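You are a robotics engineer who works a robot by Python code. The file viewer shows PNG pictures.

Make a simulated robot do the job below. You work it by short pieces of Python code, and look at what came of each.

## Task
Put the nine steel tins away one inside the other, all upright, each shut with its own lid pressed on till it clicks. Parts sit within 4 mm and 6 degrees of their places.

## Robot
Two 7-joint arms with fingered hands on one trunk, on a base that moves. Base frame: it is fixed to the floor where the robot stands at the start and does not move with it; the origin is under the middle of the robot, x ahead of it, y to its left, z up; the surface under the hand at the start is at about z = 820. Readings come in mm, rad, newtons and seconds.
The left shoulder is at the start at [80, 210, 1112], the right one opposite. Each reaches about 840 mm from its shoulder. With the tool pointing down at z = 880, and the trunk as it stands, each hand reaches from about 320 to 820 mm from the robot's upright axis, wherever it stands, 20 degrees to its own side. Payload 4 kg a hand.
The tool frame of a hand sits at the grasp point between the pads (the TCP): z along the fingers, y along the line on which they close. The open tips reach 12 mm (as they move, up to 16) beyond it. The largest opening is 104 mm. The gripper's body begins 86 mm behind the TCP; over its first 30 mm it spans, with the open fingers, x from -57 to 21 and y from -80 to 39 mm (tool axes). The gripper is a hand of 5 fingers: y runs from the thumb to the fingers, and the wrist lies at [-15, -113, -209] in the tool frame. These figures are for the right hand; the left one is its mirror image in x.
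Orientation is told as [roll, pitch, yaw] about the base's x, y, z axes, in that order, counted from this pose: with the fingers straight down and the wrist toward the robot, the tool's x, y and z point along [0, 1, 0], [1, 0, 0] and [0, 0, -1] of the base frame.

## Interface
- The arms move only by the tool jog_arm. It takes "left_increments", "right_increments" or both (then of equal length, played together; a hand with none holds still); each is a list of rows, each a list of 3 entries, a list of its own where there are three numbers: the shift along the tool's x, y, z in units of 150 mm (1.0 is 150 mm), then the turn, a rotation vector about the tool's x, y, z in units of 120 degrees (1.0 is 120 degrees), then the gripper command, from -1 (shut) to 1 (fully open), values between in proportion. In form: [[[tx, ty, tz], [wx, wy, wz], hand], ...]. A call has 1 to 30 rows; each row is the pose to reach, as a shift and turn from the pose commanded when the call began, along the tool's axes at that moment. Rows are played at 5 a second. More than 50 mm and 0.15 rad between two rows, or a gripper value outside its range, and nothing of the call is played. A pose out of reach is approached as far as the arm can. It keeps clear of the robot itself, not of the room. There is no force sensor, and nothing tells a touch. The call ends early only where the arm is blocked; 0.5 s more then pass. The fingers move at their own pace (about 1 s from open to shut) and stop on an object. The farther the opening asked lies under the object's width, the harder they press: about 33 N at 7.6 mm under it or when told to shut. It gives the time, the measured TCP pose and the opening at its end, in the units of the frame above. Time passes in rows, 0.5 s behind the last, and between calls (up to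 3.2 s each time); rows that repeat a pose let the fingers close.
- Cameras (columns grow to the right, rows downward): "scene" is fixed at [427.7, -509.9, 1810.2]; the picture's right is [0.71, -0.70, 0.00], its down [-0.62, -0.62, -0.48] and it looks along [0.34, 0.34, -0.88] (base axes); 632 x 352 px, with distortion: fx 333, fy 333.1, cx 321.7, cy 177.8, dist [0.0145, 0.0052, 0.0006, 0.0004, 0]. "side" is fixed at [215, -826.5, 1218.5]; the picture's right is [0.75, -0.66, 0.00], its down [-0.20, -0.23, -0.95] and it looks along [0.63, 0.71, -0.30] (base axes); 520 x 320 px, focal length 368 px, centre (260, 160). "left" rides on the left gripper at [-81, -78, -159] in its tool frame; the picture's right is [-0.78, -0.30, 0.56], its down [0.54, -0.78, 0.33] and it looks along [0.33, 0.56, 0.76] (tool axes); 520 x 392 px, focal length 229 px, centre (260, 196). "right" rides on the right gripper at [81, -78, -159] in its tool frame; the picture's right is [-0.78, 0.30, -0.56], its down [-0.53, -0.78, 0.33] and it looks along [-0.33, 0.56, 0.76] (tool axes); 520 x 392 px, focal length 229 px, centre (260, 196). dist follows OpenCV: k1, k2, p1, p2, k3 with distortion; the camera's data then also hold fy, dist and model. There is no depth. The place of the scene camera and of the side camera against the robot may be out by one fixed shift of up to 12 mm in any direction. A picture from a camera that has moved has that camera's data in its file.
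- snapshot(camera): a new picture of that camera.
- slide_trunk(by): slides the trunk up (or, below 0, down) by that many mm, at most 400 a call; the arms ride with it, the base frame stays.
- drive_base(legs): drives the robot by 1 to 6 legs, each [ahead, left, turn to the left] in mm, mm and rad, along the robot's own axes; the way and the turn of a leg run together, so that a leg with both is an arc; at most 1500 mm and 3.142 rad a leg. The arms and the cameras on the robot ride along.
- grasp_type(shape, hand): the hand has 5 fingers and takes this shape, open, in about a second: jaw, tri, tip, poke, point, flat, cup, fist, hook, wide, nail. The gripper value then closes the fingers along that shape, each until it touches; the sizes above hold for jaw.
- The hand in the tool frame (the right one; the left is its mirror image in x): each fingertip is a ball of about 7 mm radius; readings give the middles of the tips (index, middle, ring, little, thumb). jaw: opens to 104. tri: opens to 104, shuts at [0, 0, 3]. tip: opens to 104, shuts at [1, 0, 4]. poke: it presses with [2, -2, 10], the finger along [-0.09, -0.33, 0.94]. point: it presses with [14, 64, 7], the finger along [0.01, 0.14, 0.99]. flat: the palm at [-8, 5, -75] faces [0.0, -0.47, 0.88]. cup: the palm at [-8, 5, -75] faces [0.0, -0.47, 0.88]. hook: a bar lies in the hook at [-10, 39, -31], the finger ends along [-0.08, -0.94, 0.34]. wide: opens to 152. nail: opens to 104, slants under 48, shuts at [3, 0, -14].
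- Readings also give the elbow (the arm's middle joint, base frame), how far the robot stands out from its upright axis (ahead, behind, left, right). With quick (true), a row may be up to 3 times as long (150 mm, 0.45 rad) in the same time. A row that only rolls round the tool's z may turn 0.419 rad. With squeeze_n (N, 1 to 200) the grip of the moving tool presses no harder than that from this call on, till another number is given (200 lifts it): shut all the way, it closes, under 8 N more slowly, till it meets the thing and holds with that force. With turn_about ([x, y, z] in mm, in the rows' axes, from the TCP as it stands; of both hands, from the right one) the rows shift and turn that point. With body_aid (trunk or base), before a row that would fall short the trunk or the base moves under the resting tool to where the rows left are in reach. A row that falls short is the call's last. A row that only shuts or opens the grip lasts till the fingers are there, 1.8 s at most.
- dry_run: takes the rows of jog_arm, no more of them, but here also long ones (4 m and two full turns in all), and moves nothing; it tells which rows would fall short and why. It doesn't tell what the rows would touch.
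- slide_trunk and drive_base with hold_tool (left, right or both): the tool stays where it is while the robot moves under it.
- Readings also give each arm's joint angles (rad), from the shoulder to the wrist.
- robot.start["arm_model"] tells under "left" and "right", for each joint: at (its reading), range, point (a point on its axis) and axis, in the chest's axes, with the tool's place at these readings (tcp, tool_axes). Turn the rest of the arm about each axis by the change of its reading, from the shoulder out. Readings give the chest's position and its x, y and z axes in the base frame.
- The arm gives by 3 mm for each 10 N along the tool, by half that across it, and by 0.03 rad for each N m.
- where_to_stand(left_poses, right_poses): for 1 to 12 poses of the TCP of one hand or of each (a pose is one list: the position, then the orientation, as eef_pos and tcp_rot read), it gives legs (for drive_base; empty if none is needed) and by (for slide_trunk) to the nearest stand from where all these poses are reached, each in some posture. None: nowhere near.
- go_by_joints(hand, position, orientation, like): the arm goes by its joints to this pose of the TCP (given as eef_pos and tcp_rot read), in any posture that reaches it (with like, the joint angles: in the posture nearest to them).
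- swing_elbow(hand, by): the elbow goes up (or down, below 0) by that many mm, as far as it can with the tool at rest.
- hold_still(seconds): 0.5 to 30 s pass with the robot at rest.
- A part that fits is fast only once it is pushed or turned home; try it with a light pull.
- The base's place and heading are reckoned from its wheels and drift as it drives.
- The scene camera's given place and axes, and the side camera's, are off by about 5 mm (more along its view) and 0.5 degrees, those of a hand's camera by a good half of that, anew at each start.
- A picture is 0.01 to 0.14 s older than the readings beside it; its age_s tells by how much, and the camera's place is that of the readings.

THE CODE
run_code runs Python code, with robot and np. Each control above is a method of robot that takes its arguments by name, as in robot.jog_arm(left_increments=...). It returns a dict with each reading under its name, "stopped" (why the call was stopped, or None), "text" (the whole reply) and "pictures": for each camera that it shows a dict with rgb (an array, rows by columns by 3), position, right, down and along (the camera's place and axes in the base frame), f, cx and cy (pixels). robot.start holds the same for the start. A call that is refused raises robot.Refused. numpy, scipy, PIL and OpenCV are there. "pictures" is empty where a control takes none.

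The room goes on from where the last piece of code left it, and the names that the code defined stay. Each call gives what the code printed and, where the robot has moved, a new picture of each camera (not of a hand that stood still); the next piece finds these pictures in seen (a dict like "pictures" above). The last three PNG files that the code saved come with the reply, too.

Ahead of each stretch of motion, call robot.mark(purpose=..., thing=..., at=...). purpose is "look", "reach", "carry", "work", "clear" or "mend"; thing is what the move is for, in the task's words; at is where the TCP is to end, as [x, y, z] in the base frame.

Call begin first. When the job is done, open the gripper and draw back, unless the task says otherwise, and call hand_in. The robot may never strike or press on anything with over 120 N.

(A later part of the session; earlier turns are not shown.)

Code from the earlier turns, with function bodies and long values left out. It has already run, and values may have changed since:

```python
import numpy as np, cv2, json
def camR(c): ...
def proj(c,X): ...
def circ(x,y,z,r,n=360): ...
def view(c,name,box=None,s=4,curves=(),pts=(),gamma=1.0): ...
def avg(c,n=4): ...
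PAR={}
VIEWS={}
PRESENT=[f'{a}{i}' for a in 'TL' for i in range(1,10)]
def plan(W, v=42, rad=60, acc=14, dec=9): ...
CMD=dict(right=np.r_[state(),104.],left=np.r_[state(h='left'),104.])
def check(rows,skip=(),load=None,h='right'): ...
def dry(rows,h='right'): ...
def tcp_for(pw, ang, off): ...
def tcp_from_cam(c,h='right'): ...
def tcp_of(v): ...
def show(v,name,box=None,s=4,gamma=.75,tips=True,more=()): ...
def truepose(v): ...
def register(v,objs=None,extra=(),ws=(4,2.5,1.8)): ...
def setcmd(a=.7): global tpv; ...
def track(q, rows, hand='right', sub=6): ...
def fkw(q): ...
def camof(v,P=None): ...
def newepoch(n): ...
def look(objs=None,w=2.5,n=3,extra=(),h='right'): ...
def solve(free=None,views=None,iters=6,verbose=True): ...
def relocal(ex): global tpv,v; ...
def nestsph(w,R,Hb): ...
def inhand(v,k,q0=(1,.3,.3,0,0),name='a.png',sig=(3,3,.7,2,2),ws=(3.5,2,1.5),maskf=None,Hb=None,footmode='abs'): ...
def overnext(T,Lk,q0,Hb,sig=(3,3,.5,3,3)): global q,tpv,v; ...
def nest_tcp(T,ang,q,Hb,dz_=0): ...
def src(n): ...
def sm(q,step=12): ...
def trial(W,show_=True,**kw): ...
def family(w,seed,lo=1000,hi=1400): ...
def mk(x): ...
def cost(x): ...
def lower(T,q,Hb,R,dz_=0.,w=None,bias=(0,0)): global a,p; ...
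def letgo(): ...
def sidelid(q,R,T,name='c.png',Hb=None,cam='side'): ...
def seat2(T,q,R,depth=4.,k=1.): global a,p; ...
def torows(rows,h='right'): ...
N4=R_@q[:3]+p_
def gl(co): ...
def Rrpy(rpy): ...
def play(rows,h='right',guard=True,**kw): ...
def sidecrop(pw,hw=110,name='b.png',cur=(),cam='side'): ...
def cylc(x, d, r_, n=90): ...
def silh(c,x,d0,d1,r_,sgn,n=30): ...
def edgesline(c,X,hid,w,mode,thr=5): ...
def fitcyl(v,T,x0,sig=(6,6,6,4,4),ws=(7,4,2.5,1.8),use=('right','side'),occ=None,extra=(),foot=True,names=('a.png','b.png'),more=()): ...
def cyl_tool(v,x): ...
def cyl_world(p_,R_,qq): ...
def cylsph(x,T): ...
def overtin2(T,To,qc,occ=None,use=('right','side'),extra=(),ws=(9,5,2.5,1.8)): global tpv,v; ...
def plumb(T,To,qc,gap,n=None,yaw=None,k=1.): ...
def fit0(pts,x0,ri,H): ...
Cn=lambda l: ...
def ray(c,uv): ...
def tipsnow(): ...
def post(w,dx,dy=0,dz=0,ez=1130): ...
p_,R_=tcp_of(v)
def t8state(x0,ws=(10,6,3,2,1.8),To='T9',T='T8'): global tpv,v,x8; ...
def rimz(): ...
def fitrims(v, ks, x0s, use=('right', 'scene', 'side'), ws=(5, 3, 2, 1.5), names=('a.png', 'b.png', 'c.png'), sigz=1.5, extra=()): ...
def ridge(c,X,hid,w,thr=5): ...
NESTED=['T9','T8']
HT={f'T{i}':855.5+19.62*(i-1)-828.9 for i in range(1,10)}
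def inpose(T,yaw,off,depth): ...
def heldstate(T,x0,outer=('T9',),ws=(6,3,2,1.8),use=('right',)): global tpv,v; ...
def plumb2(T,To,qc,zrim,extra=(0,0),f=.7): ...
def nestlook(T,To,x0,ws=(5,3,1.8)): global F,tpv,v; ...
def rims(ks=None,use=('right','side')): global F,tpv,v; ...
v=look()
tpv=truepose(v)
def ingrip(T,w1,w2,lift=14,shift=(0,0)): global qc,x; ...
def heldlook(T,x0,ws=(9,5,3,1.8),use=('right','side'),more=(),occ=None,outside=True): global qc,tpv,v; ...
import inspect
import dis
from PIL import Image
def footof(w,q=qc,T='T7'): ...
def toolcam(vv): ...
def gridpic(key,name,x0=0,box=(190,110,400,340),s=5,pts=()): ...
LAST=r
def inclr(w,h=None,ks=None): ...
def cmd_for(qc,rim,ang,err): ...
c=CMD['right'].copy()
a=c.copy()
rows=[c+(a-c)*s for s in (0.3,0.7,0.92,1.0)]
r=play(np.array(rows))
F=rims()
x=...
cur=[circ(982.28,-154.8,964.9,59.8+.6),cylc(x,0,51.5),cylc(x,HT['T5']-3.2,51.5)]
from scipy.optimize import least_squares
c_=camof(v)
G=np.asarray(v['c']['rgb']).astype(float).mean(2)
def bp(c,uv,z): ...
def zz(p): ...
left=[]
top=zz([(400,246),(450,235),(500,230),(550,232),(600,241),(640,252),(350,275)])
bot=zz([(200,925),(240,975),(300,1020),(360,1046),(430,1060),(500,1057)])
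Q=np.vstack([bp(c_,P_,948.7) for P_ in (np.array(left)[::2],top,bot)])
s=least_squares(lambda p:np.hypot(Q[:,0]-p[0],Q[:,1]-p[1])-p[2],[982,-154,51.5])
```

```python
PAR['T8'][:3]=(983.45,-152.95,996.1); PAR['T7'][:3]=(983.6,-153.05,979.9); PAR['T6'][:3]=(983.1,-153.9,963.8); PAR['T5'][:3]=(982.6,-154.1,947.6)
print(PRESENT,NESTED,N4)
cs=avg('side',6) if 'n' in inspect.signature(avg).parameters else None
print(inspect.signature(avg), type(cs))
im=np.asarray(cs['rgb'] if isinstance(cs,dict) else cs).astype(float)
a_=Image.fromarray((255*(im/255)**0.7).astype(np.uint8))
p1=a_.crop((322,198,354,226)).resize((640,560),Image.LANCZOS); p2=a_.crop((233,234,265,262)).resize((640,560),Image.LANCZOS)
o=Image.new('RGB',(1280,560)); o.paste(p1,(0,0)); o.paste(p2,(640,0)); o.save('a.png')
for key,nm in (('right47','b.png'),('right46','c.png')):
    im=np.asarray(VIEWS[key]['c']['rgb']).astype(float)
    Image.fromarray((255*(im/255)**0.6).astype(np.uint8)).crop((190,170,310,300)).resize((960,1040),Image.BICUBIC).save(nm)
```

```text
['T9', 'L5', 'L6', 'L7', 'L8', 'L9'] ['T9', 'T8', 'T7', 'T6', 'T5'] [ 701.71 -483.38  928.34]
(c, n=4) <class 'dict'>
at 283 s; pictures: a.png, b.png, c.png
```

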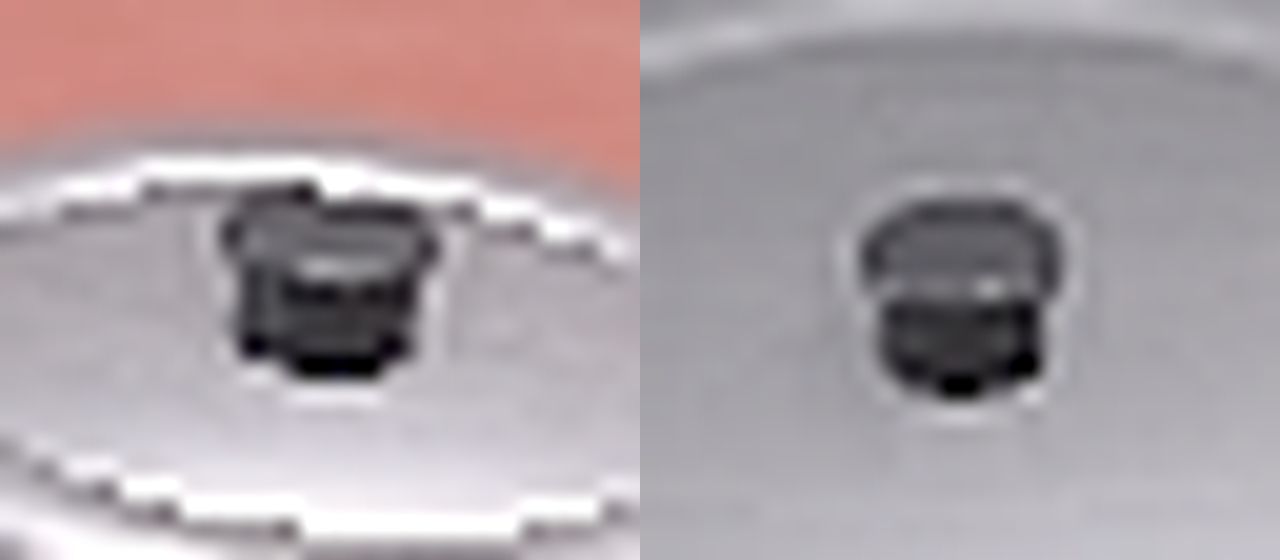

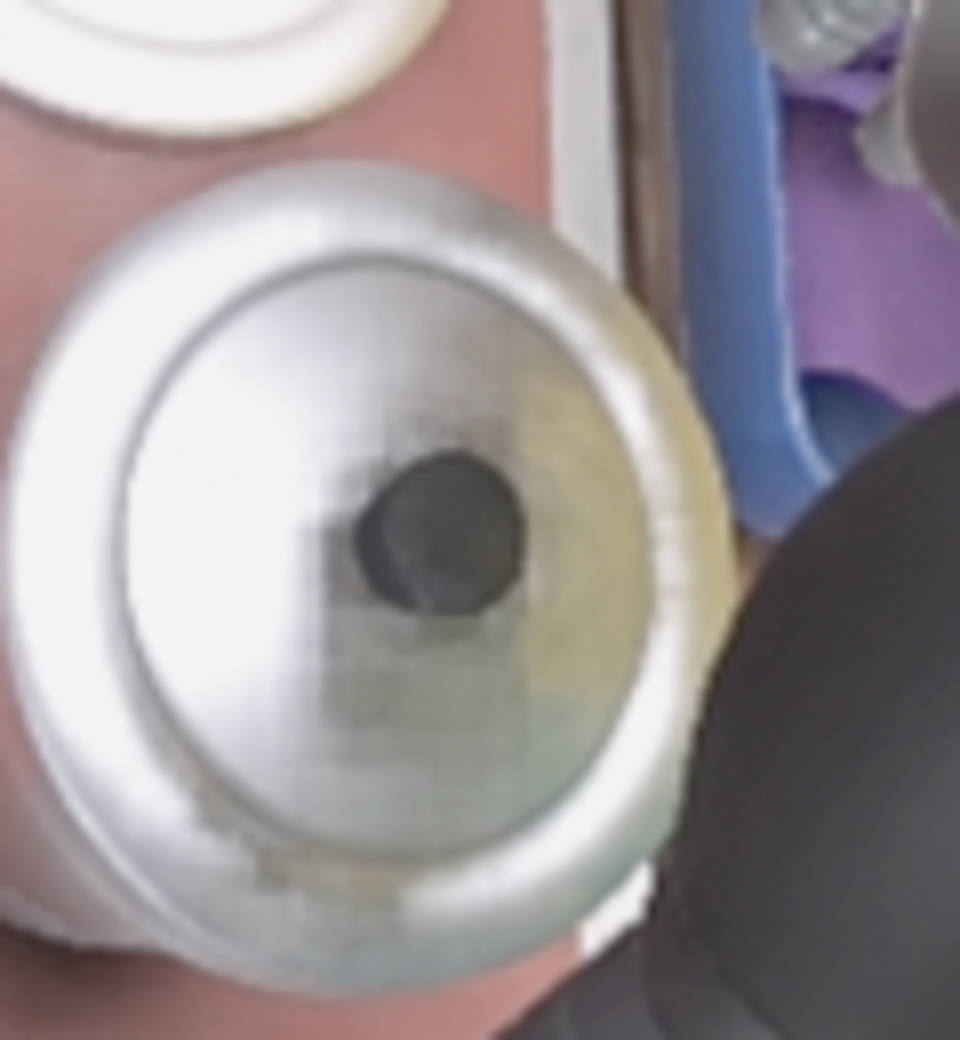

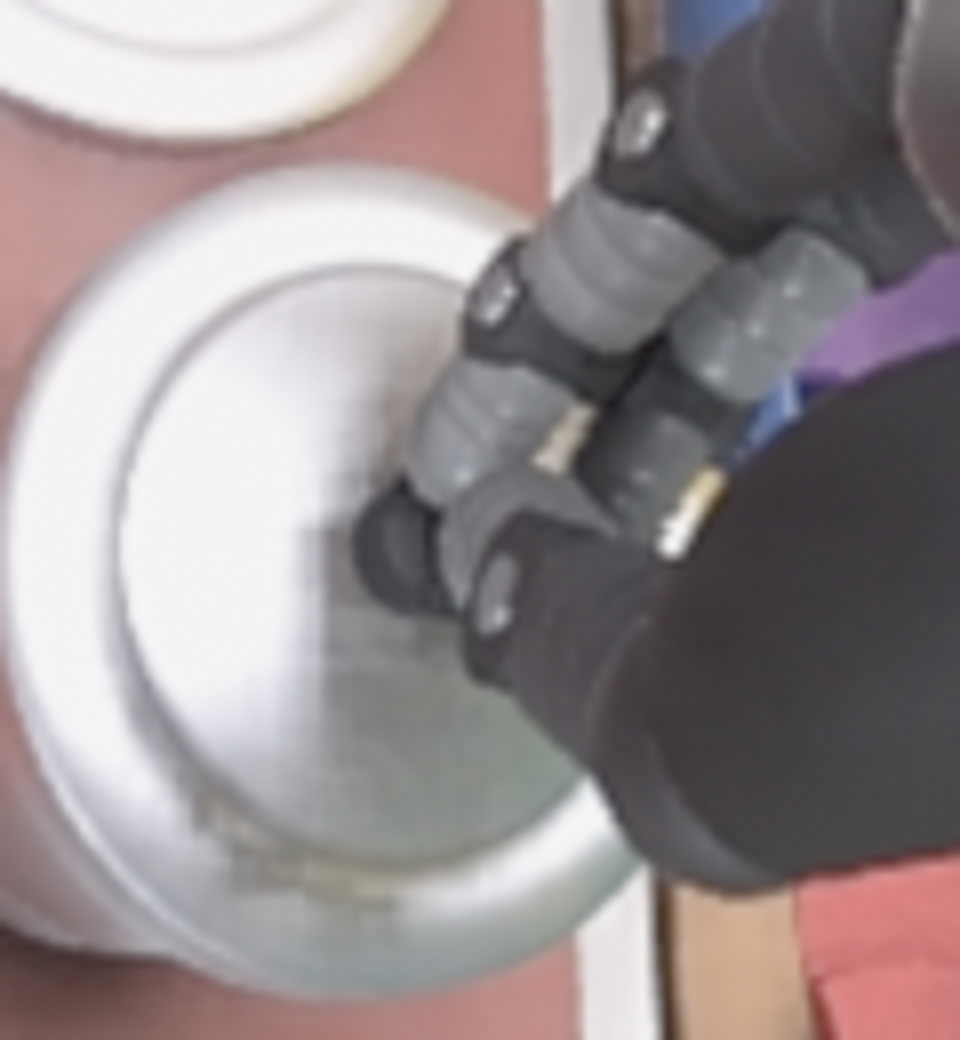

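```python
import re,time
am=robot.start['arm_model']['right']; RNG=np.array(am['range']); print(np.round(RNG,2))
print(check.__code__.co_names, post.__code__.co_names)
def pe(w,dx,dy,dz=0):
    s=post(np.r_[w,26],dx,dy,dz)
    q=np.array([float(a) for a in re.findall(r'-?\d+\.\d*',s.split(']')[0])]); e=float(re.search(r'e(\d+)',s).group(1))
    el=np.array([float(a) for a in re.findall(r'-?\d+\.',s.split('elbow')[1])])
    m=np.minimum(q-RNG[:,0],RNG[:,1]-q).min()
    return e,m,q,el
tg={'N4':([701.7,-483.4,917],(-75,-60,-45)),'in':([983,-154,932],(-30,-15,0)),'L5':([845,287,851],(10,25,40)),'L6':([836,-532,851],(-60,-45,-30)),'L7':([660,-181,851],(-45,-25,0)),'L8':([589,-374,851],(-70,-50,-30)),'L9':([975,196,851],(15,30))}
t0=time.time()
for dx,dy in ((0,0),(-60,-30),(-100,0),(-130,0),(-130,-30),(-160,0)):
    s=f'{dx},{dy}: '
    for k,(p,ys) in tg.items():
        best=None
        for y in ys:
            e,m,q,el=pe(np.r_[p,y,0,0],dx,dy)
            sc=-e+min(m,0.5)*10
            if best is None or sc>best[0]: best=(sc,y,e,m)
        s+=f'{k} y{best[1]} e{best[2]:.0f} m{best[3]:.1f} | '
    print(s, round(time.time()-t0))
```

```text
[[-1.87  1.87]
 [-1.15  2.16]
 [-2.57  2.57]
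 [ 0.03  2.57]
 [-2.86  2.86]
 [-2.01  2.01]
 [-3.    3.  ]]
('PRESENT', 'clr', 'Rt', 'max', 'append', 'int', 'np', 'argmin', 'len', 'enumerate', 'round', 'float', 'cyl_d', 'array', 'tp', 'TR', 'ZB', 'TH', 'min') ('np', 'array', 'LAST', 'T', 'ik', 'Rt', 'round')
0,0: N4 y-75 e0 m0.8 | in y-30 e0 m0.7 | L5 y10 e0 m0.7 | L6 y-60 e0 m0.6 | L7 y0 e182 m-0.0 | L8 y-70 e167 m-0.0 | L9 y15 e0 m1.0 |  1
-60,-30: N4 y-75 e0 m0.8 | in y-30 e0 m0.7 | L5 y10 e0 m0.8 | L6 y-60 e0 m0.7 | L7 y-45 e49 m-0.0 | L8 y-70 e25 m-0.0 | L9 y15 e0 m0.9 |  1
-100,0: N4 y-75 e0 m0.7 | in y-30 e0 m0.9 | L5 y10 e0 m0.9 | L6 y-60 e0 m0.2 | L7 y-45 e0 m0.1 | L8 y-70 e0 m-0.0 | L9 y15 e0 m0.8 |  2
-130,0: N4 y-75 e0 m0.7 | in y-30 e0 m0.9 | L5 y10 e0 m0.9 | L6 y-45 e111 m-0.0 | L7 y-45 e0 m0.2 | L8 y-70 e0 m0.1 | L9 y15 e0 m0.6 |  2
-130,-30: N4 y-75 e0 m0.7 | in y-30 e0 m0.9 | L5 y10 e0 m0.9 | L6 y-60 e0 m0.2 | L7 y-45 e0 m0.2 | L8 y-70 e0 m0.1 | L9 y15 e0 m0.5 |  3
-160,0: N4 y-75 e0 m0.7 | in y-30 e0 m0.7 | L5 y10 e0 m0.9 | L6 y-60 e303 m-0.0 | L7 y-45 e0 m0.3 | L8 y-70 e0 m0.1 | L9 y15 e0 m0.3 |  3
at 283 s; pictures: none, as the robot has not moved
```

```python
c=CMD['right'].copy()
hov=np.r_[N4[0],N4[1],972,-66,0,0,60]
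W=[c,np.r_[c[0]+2,c[1],1056,-3,19,-5,20],np.r_[860,-290,1050,-35,8,-2,40],hov]
rows=plan(W,v=44,rad=35,acc=12,dec=9)
print(np.round(rows,1))
for w in rows[:5]: print(min(a[0] for a in inclr(w,h=17).values()),end=' ')
print(check(rows[4:]))
print(track(np.array(LAST['right_joint angles']),rows))
print(dry(rows))
```

```text
[[ 963.3 -154.1  930.5   -0.1   23.1   -6.2   18.1]
 [ 963.6 -154.1  947.2   -0.5   22.6   -6.1   18.3]
 [ 964.  -154.1  974.6   -1.1   21.7   -5.8   18.8]
 [ 964.6 -154.1 1012.6   -2.    20.4   -5.4   19.3]
 [ 957.3 -164.2 1050.    -5.2   18.4   -4.8   21.4]
 [ 935.  -193.2 1054.3  -12.2   15.8   -4.1   25.7]
 [ 912.  -222.9 1053.   -19.2   13.4   -3.5   30.1]
 [ 889.  -252.6 1051.7  -26.2   11.    -2.8   34.5]
 [ 864.9 -283.4 1048.9  -33.2    8.7   -2.2   38.9]
 [ 839.5 -315.  1039.9  -39.     7.    -1.7   42.6]
 [ 814.4 -345.7 1027.5  -43.9    5.7   -1.4   45.8]
 [ 789.3 -376.4 1015.1  -48.9    4.4   -1.1   48.9]
 [ 764.1 -407.1 1002.8  -53.8    3.2   -0.8   52.1]
 [ 741.9 -434.2  991.8  -58.1    2.    -0.5   54.9]
 [ 724.6 -455.4  983.3  -61.5    1.2   -0.3   57.1]
 [ 712.1 -470.7  977.1  -64.     0.5   -0.1   58.7]
 [ 704.5 -480.   973.4  -65.5    0.1   -0.    59.6]
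 [ 701.7 -483.4  972.   -66.     0.     0.    60. ]]
2.0 4.0 17.2 33.7 47.5 14 rows; hand clearance (np.float64(21.7), 'T9', (8, 18, 3)) at row 0
[[ 963.34 -154.14  930.47   -0.14    0.94    1.11   -1.46    1.28    0.92   -1.34    0.31 1169.51]
 [ 963.59 -154.14  947.18   -0.52    0.95    1.13   -1.45    1.31    0.94   -1.36    0.32 1175.33]
 [ 964.01 -154.14  974.62   -1.14    0.97    1.17   -1.41    1.36    0.96   -1.41    0.34 1185.32]
 [ 964.59 -154.14 1012.59   -2.01    0.98    1.23   -1.36    1.41    1.     -1.47    0.36 1200.04]
 [ 957.35 -164.23 1049.95   -5.25    1.03    1.27   -1.31    1.48    1.03   -1.53    0.42 1212.33]
 [ 935.01 -193.17 1054.28  -12.19    1.15    1.25   -1.3     1.58    0.99   -1.54    0.49 1204.91]
 [ 912.01 -222.86 1052.97  -19.19    1.28    1.21   -1.31    1.65    0.95   -1.53    0.55 1195.11]
 [ 889.01 -252.55 1051.65  -26.18    1.4     1.18   -1.31    1.72    0.9    -1.52    0.6  1185.71]
 [ 864.94 -283.4  1048.9   -33.15    1.52    1.14   -1.32    1.76    0.84   -1.51    0.64 1176.13]
 [ 839.54 -315.   1039.9   -39.      1.64    1.1    -1.34    1.78    0.79   -1.47    0.65 1165.63]
 [ 814.4  -345.71 1027.53  -43.93    1.75    1.06   -1.36    1.77    0.75   -1.42    0.63 1155.78]
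 [ 789.26 -376.42 1015.14  -48.85    1.84    1.03   -1.38    1.75    0.71   -1.37    0.61 1147.22]
 [ 764.15 -407.1  1002.77  -53.77    1.92    1.     -1.39    1.71    0.67   -1.31    0.6  1139.98]
 [ 741.94 -434.23  991.83  -58.12    1.98    0.98   -1.39    1.67    0.64   -1.26    0.59 1134.64]
 [ 724.6  -455.42  983.28  -61.52    2.02    0.96   -1.39    1.62    0.62   -1.22    0.59 1131.17]
 [ 712.11 -470.67  977.13  -63.96    2.04    0.95   -1.39    1.58    0.61   -1.19    0.58 1129.05]
 [ 704.49 -479.98  973.37  -65.45    2.05    0.95   -1.38    1.56    0.6    -1.17    0.58 1127.92]
 [ 701.71 -483.38  972.    -66.      2.05    0.95   -1.38    1.55    0.6    -1.16    0.58 1127.54]]
every row is in reach
right fingertips at the last pose, as now bent (base frame): [[717.0, -496.0, 960.0], [700.0, -503.0, 960.0], [676.0, -489.0, 1019.0], [664.0, -493.0, 1026.0], [696.0, -471.0, 961.0]]
None
at 283 s; pictures: scene, side
```

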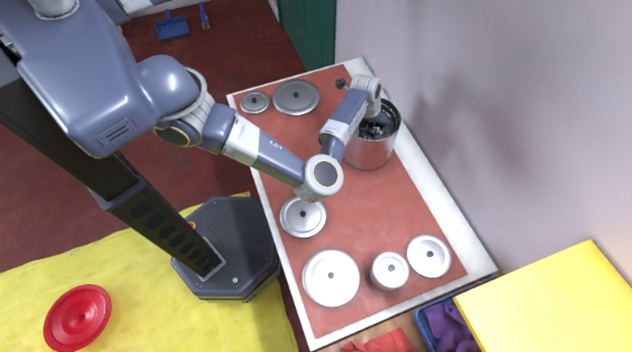

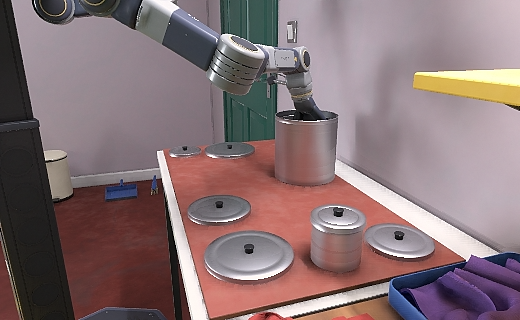

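```python
hov=np.r_[N4[0],N4[1],970,-68,0,0,70]
W=[c,np.r_[c[0]+2,c[1],1056,-3,19,-5,20],np.r_[860,-290,1050,-35,8,-2,40],hov]
rows=plan(W,v=44,rad=35,acc=12,dec=9)
robot.mark(purpose='reach',thing='knob of the shut nest of the four smallest tins',at=[702.,-483.,920.])
r=play(rows)
print(r['stopped'])
r=robot.grasp_type(shape='nail',hand='right'); LAST=r; CMD['right'][6]=104
print(r['stopped'], r['right_eef_pos'], r['right_fingertips'], r['right_width'])
v=look(); register(v) if False else None
```

```text
t 287.4 cmd [ 701.7 -483.4  970.   -68.     0.     0.    70. ] 
  meas-cmd [-0.01 -0.42 -7.4   0.22  0.4   0.74] w 70.0 elbow [470.2, -170.0, 1047.8] chest z 1306.8
  q [1.798, 0.59, -0.801, 1.536, 0.298, -1.311, 0.253]
None
None [701.9, -483.5, 963.0] [[1.0, 54.7, 3.4], [-8.9, -4.1, -44.7], [-25.2, -7.1, -54.2], [-36.8, -8.1, -60.3], [-0.5, -59.3, 1.5]] 94.1
at 289 s; pictures: scene, right, side
```

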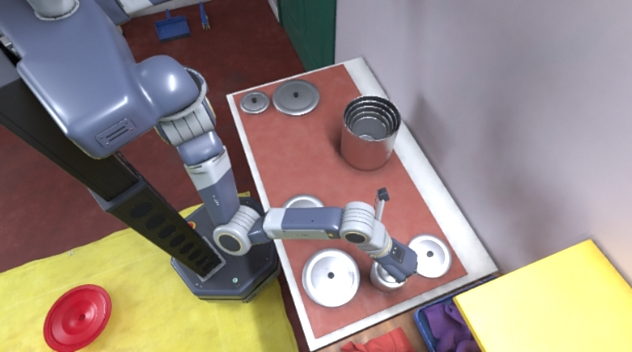

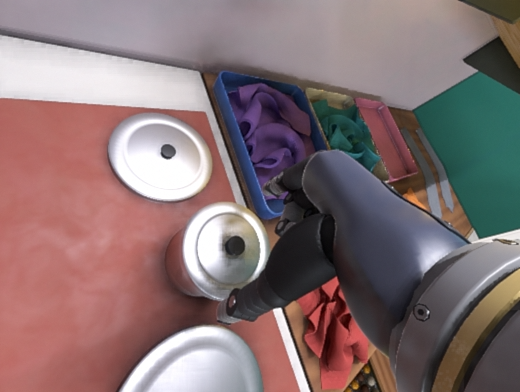

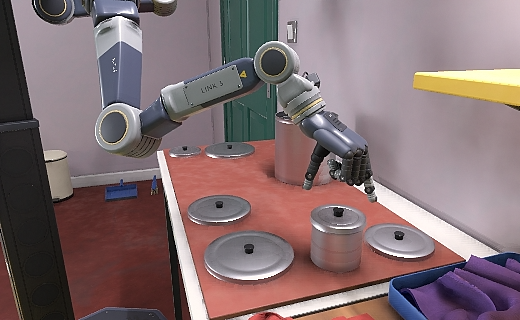

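```python
CMD['right'][4]+=0.29; CMD['right'][5]+=0.49; CMD['right'][3]+=0.1; CMD['right'][2]=963.5
ex=[np.r_[N4[0],N4[1],z_,52] for z_ in (850,880,905)]
v=look(extra=ex); register(v,extra=ex); tpv=truepose(v)
print('true-cmd',np.round(tpv-CMD['right'][:6],1),{k:len(o) for k,o in v['obs'].items()} if isinstance(v['obs'],dict) else '')
p_,R_=tcp_of(v); k0=R_.T@(N4-p_); print(k0)
q=inhand(v,'L4',q0=np.r_[k0,-0.4,-0.6],sig=(3,3,0.5,0.4,0.4),name='b.png')
print(q, p_+R_@q[:3])
show(v,'a.png',s=2,tips=True)
im=np.asarray(seen['side']['rgb']).astype(float)
Image.fromarray((255*(im/255)**0.6).astype(np.uint8)).crop((285,110,395,240)).resize((880,1040),Image.BICUBIC).save('c.png')
```

```text
Traceback (most recent call last):
  File "code187", line 3, in <module>
    v=look(extra=ex); register(v,extra=ex); tpv=truepose(v)
                      ~~~~~~~~^^^^^^^^^^^^
  File "code37", line 8, in register
    for w in ws: extract(v,objs,w=w,extra=extra); solve([v['id']],[v['id']],iters=3,verbose=False)
                 ~~~~~~~^^^^^^^^^^^^^^^^^^^^^^^^
  File "code58", line 36, in extract
    X=circ(*g,int(np.clip(rp*3,24,90))); hid=hidden(c,X,skip=[k],tins=v.get('present'),r=v['r'],extra=extra)
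                                             ~~~~~~^^^^^^^^^^^^^^^^^^^^^^^^^^^^^^^^^^^^^^^^^^^^^^^^^^^^^^^^^
  File "code19", line 16, in hidden
    for q,rad in sph:
        ^^^^^
ValueError: too many values to unpack (expected 2)
at 292 s; pictures: none, as the robot has not moved
```

```python
ex=[(np.r_[N4[0],N4[1],z_],54) for z_ in (850,880,905)]
v=look(extra=ex); register(v,extra=ex); tpv=truepose(v)
print(CMD['right'],'true-cmd',np.round(tpv-CMD['right'][:6],1))
p_,R_=tcp_of(v); k0=R_.T@(N4-p_); print(k0)
q=inhand(v,'L4',q0=np.r_[k0,0,0],sig=(3,3,0.5,0.4,0.4),name='b.png')
print(q, p_+R_@q[:3])
show(v,'a.png',s=2,tips=True)
im=np.asarray(seen['side']['rgb']).astype(float)
Image.fromarray((255*(im/255)**0.6).astype(np.uint8)).crop((285,110,395,240)).resize((880,1040),Image.BICUBIC).save('c.png')
```

```text
[ 701.71 -483.38  963.5   -67.9     0.29    0.49  104.  ] true-cmd [ 2.   0.8 -0.3  0.3  0.2  0.1]
[-2.52  0.24 34.88]
Traceback (most recent call last):
  File "code188", line 5, in <module>
    q=inhand(v,'L4',q0=np.r_[k0,0,0],sig=(3,3,0.5,0.4,0.4),name='b.png')
  File "code72", line 14, in inhand
    ct=camof(dict(cam='right',c=toolcam(v['c']))); g=PAR['g']; R=MEAN[k][2]-.2; q=np.array(q0,float); dz=g[2]-g[1]
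                                ~~~~~~~^^^^^^^^
  File "code159", line 5, in toolcam
    c=camof(vv); p_,R_=tcp_of(vv); return c,p_,R_
  File "code69", line 5, in camof
    P=P or PAR; c=v['c']; m=P['m_'+v['cam']].copy()
                  ~^^^^^
KeyError: 'c'
at 294 s; pictures: none, as the robot has not moved
```

```python
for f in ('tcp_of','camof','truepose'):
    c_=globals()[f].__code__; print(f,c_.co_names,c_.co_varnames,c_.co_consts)
dis.dis(tcp_of)
import gc,types
fs=[o for o in gc.get_objects() if isinstance(o,(types.FunctionType,)) and o.__name__=='toolcam']; print([(f.__code__.co_filename) for f in fs])
```

```text
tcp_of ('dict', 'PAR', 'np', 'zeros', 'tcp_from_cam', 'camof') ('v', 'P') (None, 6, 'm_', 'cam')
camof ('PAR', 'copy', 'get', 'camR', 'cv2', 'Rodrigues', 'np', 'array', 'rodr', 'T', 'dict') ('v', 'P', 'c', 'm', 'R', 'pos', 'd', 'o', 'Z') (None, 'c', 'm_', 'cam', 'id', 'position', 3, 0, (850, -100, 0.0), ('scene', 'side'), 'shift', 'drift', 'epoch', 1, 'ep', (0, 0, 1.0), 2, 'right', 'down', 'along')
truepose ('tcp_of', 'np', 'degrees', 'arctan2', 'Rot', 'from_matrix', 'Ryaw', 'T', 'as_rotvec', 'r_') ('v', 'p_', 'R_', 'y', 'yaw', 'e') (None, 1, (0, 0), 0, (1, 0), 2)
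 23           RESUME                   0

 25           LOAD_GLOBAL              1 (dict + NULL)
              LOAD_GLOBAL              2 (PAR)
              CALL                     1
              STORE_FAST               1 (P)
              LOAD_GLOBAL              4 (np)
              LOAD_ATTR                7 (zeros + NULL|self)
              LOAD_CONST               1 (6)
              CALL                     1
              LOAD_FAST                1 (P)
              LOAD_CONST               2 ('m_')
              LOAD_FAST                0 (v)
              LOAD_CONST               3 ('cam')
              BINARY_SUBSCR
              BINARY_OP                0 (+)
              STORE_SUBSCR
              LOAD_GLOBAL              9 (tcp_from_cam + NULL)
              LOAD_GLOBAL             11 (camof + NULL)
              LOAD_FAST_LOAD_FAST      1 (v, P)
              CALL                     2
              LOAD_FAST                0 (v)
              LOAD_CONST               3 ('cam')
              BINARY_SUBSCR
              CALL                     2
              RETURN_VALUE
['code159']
at 294 s; pictures: none, as the robot has not moved
```

```python
c_=tcp_from_cam.__code__; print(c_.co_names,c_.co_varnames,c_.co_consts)
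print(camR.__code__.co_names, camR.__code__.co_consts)
def toolcam(c):
    p_,R_=tcp_from_cam(c,'right')
    d=dict(c)
    d['position']=R_.T@(np.array(c['position'],float)-p_)
    for k in ('right','down','along'): d[k]=R_.T@np.array(c[k],float)
    return d
tc=toolcam(v['c']); print({k:np.round(tc[k],4) for k in ('position','right','down','along')}, list(v['c'].keys()))
# consistency: a tool-frame point must project alike by both ways
ct=camof(dict(cam='right',c=tc)); p_,R_=tcp_of(v); X=np.array([[0,0,0],[10,30,50.],[-40,10,100]])
print(proj(ct,X),proj(camof(v),p_+X@R_.T))
q=inhand(v,'L4',q0=np.r_[k0,0,0],sig=(3,3,0.5,0.4,0.4),name='b.png')
print(q, p_+R_@q[:3])
show(v,'a.png',s=2,tips=True)
im=np.asarray(seen['side']['rgb']).astype(float)
Image.fromarray((255*(im/255)**0.6).astype(np.uint8)).crop((285,110,395,240)).resize((880,1040),Image.BICUBIC).save('c.png')
```

```text
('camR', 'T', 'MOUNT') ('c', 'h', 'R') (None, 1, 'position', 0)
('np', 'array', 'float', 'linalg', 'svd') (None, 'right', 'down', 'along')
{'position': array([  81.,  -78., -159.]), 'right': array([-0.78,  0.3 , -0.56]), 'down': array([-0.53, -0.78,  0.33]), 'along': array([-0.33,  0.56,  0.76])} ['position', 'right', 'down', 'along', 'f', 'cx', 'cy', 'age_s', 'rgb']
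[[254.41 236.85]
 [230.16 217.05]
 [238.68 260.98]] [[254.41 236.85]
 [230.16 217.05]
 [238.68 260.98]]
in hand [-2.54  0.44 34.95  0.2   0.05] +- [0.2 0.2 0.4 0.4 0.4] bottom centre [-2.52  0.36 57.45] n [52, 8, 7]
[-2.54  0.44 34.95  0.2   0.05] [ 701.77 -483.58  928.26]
at 294 s; pictures: b.png, a.png, c.png
```

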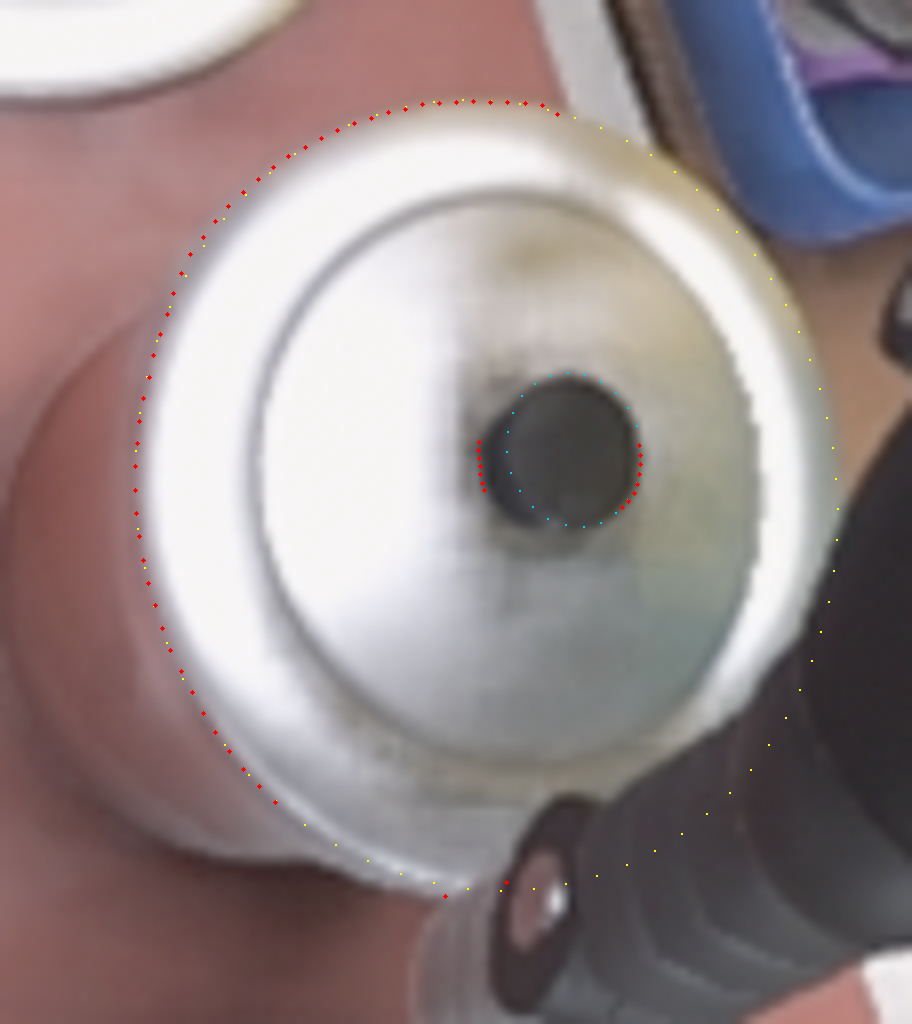

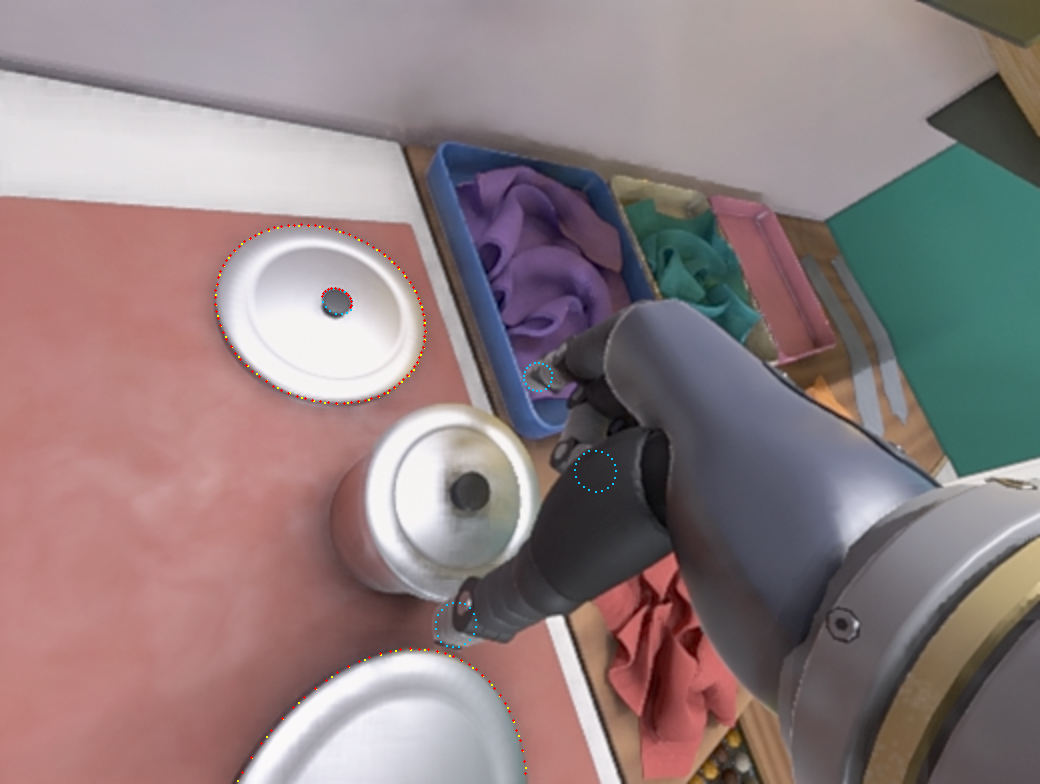

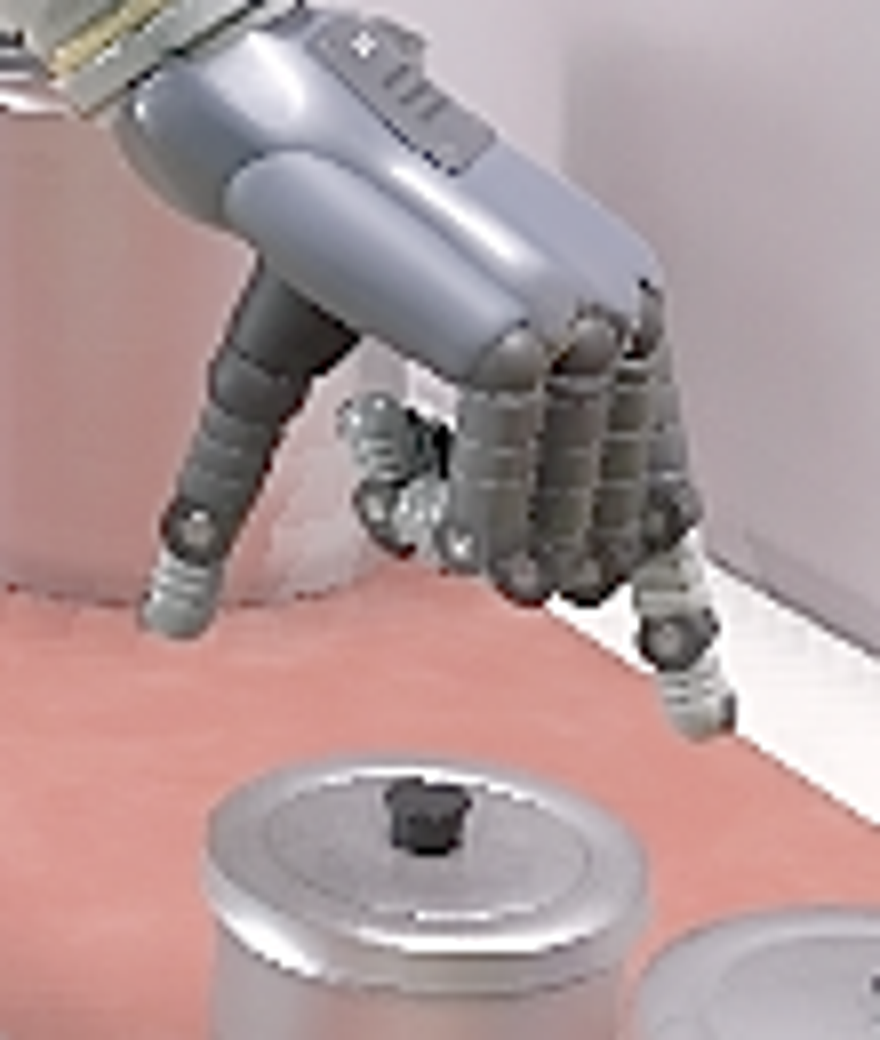

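```python
N4=np.array([701.75,-483.5,928.3])
setcmd(1.0)
c=CMD['right'].copy()
ang=(-68,-0.2,-0.1)
a=np.r_[tcp_for(N4,ang,[2.0,0,12.5]),ang,28]
rows=[]
for s,w in ((0.15,80),(0.45,55),(0.75,34),(0.94,28),(1,28)):
    b=c+(a-c)*s; b[6]=w; rows.append(b)
r=play(np.array(rows))
print(r['stopped'], r['right_fingertips'], r['right_width'])
v=look(extra=ex); register(v,extra=ex); tpv=truepose(v)
p_,R_=tcp_of(v); k0=R_.T@(N4-p_); print('true-cmd',np.round(tpv-CMD['right'][:6],1),k0)
def crop(cam,box,s,name,g=0.6,n=3):
    im=np.asarray(avg(cam,n)['rgb']).astype(float)
    Image.fromarray((255*(im/255)**g).astype(np.uint8)).crop(box).resize(((box[2]-box[0])*s,(box[3]-box[1])*s),Image.BICUBIC).save(name)
crop('right',(195,160,325,300),8,'a.png'); crop('side',(305,160,375,230),14,'b.png')
```

```text
t 297.6 cmd [ 699.9 -484.2  940.8  -68.    -0.2   -0.1   28. ] 
  meas-cmd [-1.4  -3.9  -0.8  -0.3  -0.14  0.1 ] w 32.8 elbow [495.6, -150.4, 1032.8] chest z 1306.6
  q [1.695, 0.497, -0.634, 1.504, 0.199, -1.257, 0.161]
None [[2.1, 21.1, -15.2], [-8.9, -3.7, -49.4], [-26.0, -7.0, -55.7], [-36.2, -8.5, -62.9], [2.2, -18.9, -16.1]] 32.8
true-cmd [-0.2 -1.9  0.2 -0.1  0.  -0.1] [ 2.91 -1.71 12.71]
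at 298 s; pictures: scene, right, side, a.png, b.png
```

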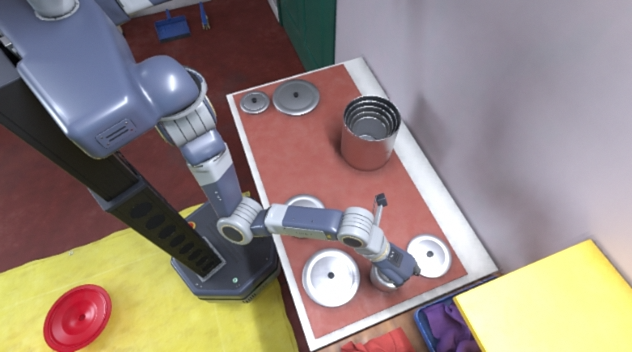

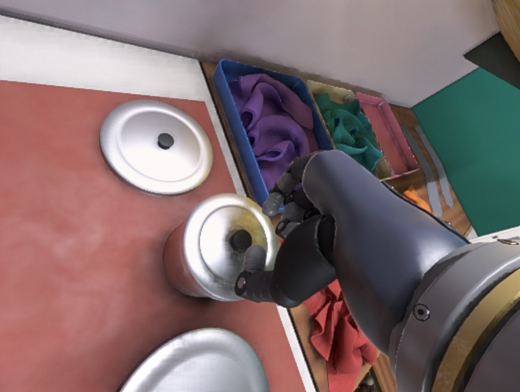

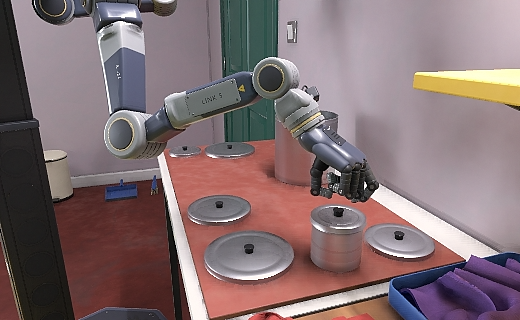

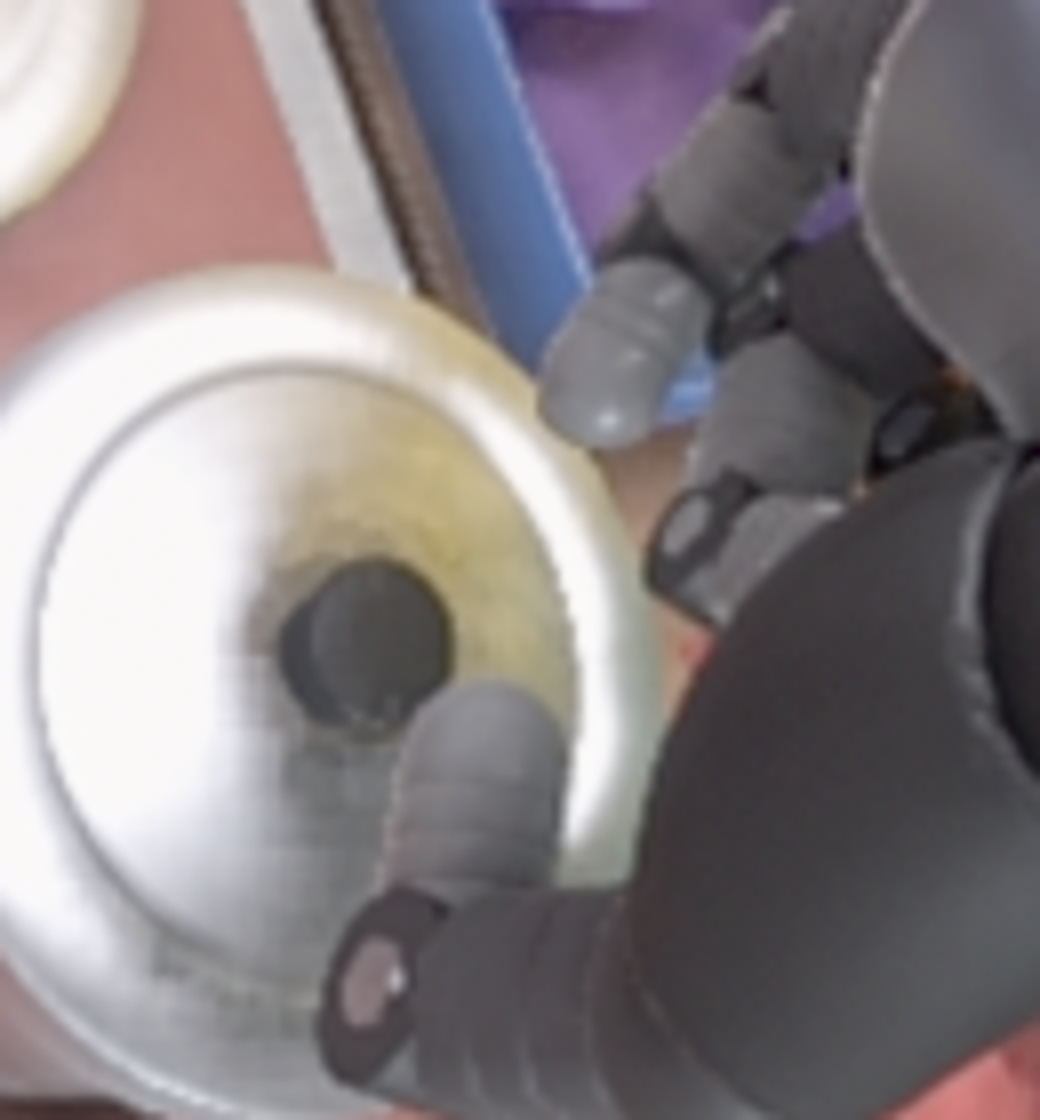

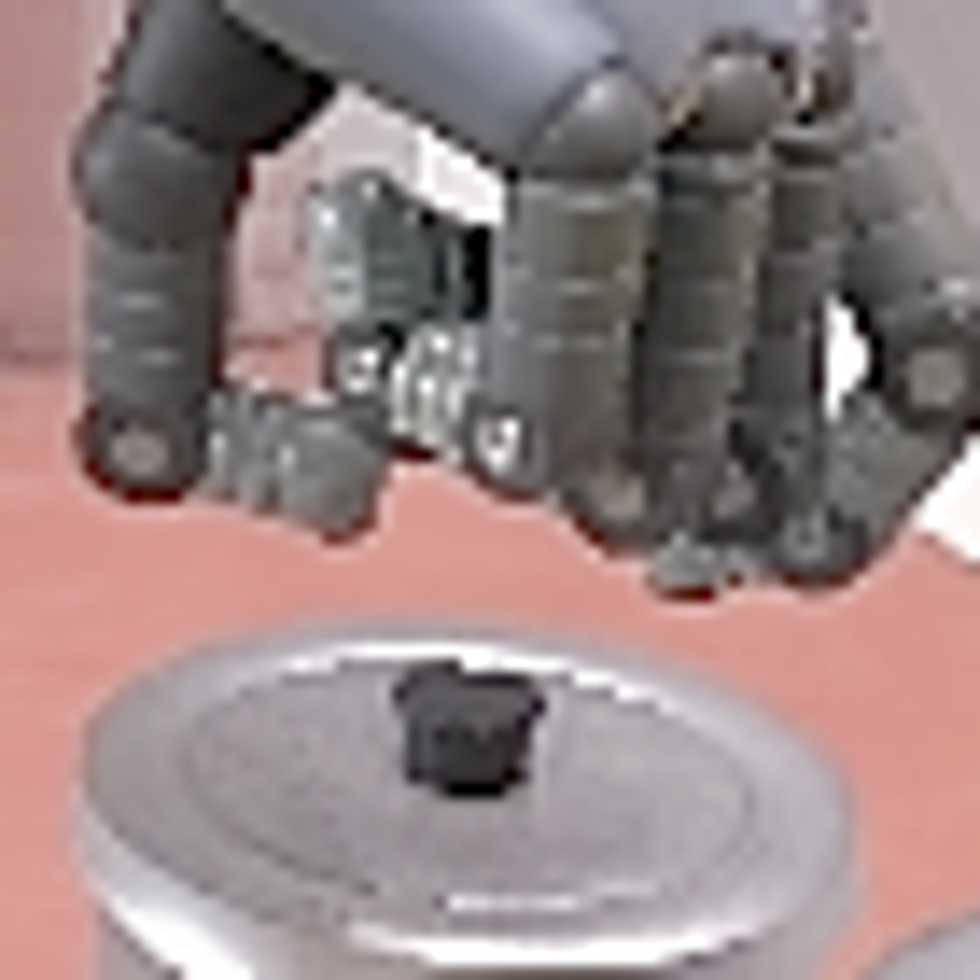

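```python
cS=camof(dict(cam='side',c=avg('side',4)))
cRr=camof(v); p_,R_=tcp_of(v)
def bpt(c,uv,x0):
    f=lambda p:(np.array(proj(c,(p_+R_@np.array([x0,p[0],p[1]]))[None]))[0,:2]-uv)
    return least_squares(f,[0,-20]).x
def S_(u): return np.array(u,float)/14+np.array([305,160])-0.5
def Rr_(u): return np.array(u,float)/8+np.array([195,160])-0.5
for nm,t in (('thumb',r['right_fingertips'][4]),('index',r['right_fingertips'][0]),('little',r['right_fingertips'][3])):
    print(nm,(np.array(proj(cS,(p_+R_@np.array(t))[None]))[0,:2]+0.5-[305,160])*14,(np.array(proj(cRr,(p_+R_@np.array(t))[None]))[0,:2]+0.5-[195,160])*8)
print('knob',(np.array(proj(cS,N4[None]))[0,:2]+0.5-[305,160])*14)
for nm,u,x0 in (('thIP',(140,453),-4),('ixPIP',(937,378),1),('ixDIP',(815,543),-3),('liPIP',(497,440),-49),('riPIP',(615,490),-34),('miPIP',(735,492),-17),('liMCP',(575,140),-47),('thMCP',(160,170),6)):
    print(nm,np.round(bpt(cS,S_(u),x0),1))
for nm,u,x0 in (('thIP',(372,980),12),('miDIP',(690,530),-2),('miPIP',(752,305),-2)):
    print('R',nm,np.round(bpt(cRr,Rr_(u),x0),1))
crop('side',(305,150,390,230),12,'b.png')
```

```text
thumb [354.92 471.4 ] [492.47 752.75]
index [677.78 535.37] [603.95 403.12]
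little [370.23 224.2 ] [1202.82  764.1 ]
knob [478.87 707.75]
thIP [-44.6 -16.2]
ixPIP [ 49.6 -41. ]
ixDIP [ 38.1 -19.5]
liPIP [ 10.7 -44.6]
riPIP [ 20.9 -34.8]
miPIP [ 31. -30.]
liMCP [ 16.5 -80.2]
thMCP [-46.9 -50.1]
R thIP [-44.7 -27.2]
R miDIP [  3.3 -31.5]
R miPIP [ 30.3 -31.1]
at 298 s; pictures: b.png
```

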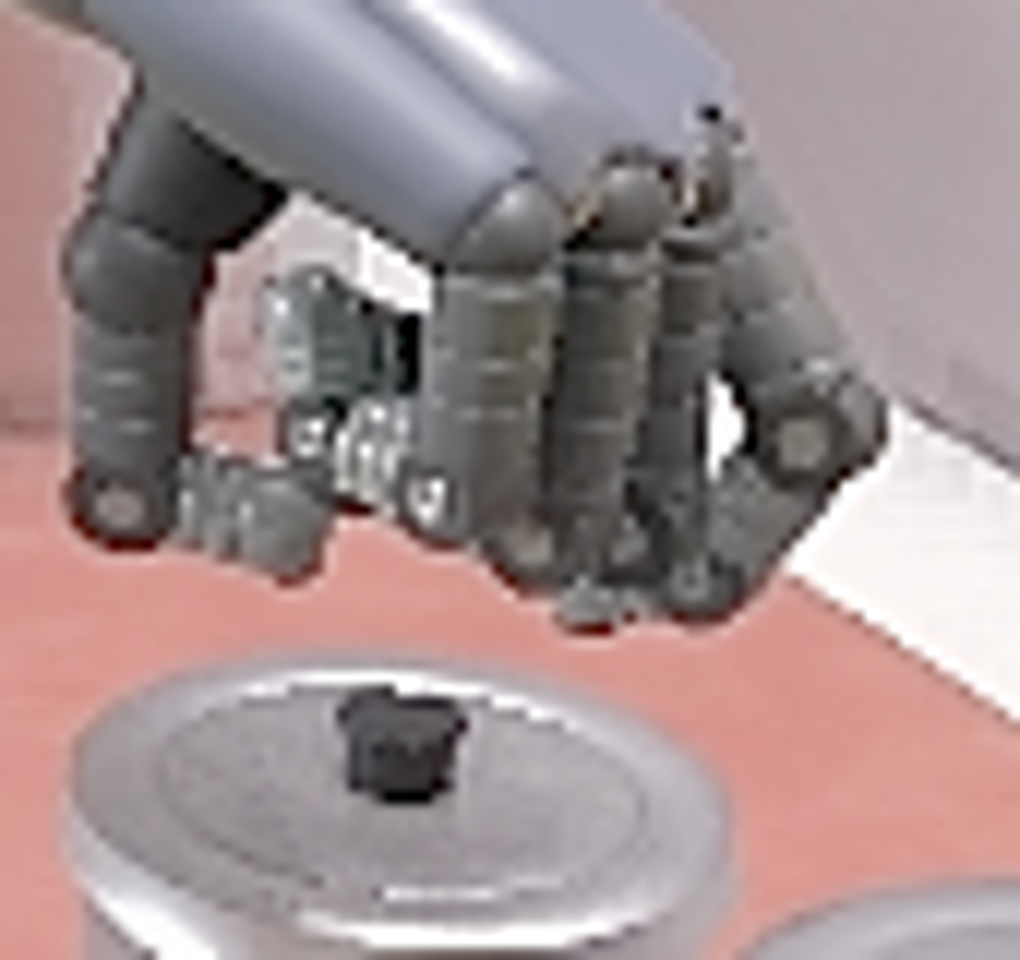

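```python
setcmd(1.0)
c=CMD['right'].copy()
a=np.r_[tcp_for(N4,(-68,0.3,0),[2.4,0.6,-19.8]),-68,0.3,0,28]
rows=[]
for s,sx in ((0.12,.5),(0.35,.9),(0.6,1),(0.8,1),(0.93,1),(1,1)):
    b=c+(a-c)*sx; b[2]=c[2]+(a[2]-c[2])*s; rows.append(b)
r=play(np.array(rows))
print(r['stopped'], r['right_fingertips'], r['right_width'])
v=look(extra=ex); register(v,extra=ex); tpv=truepose(v)
p_,R_=tcp_of(v); k0=R_.T@(N4-p_); print('true-cmd',np.round(tpv-CMD['right'][:6],1),k0)
crop('right',(200,160,330,300),8,'a.png'); crop('side',(300,175,380,245),13,'b.png')
```

```text
t 299.0 cmd [ 699.3 -483.7  908.5  -68.     0.3    0.    28. ] 
  meas-cmd [-1.76 -0.85  2.2  -0.18 -0.19  0.23] w 28.7 elbow [501.8, -135.3, 1028.2] chest z 1307.1
  q [1.606, 0.429, -0.499, 1.447, 0.154, -1.182, 0.096]
None [[1.8, 21.2, -14.1], [-8.7, -4.4, -46.9], [-25.1, -7.1, -54.8], [-37.3, -8.3, -60.7], [1.9, -22.4, -14.9]] 28.7
true-cmd [-0.4 -0.2  2.4 -0.1 -0.1  0.1] [  2.9    0.65 -17.35]
at 299 s; pictures: scene, right, side, a.png, b.png
```

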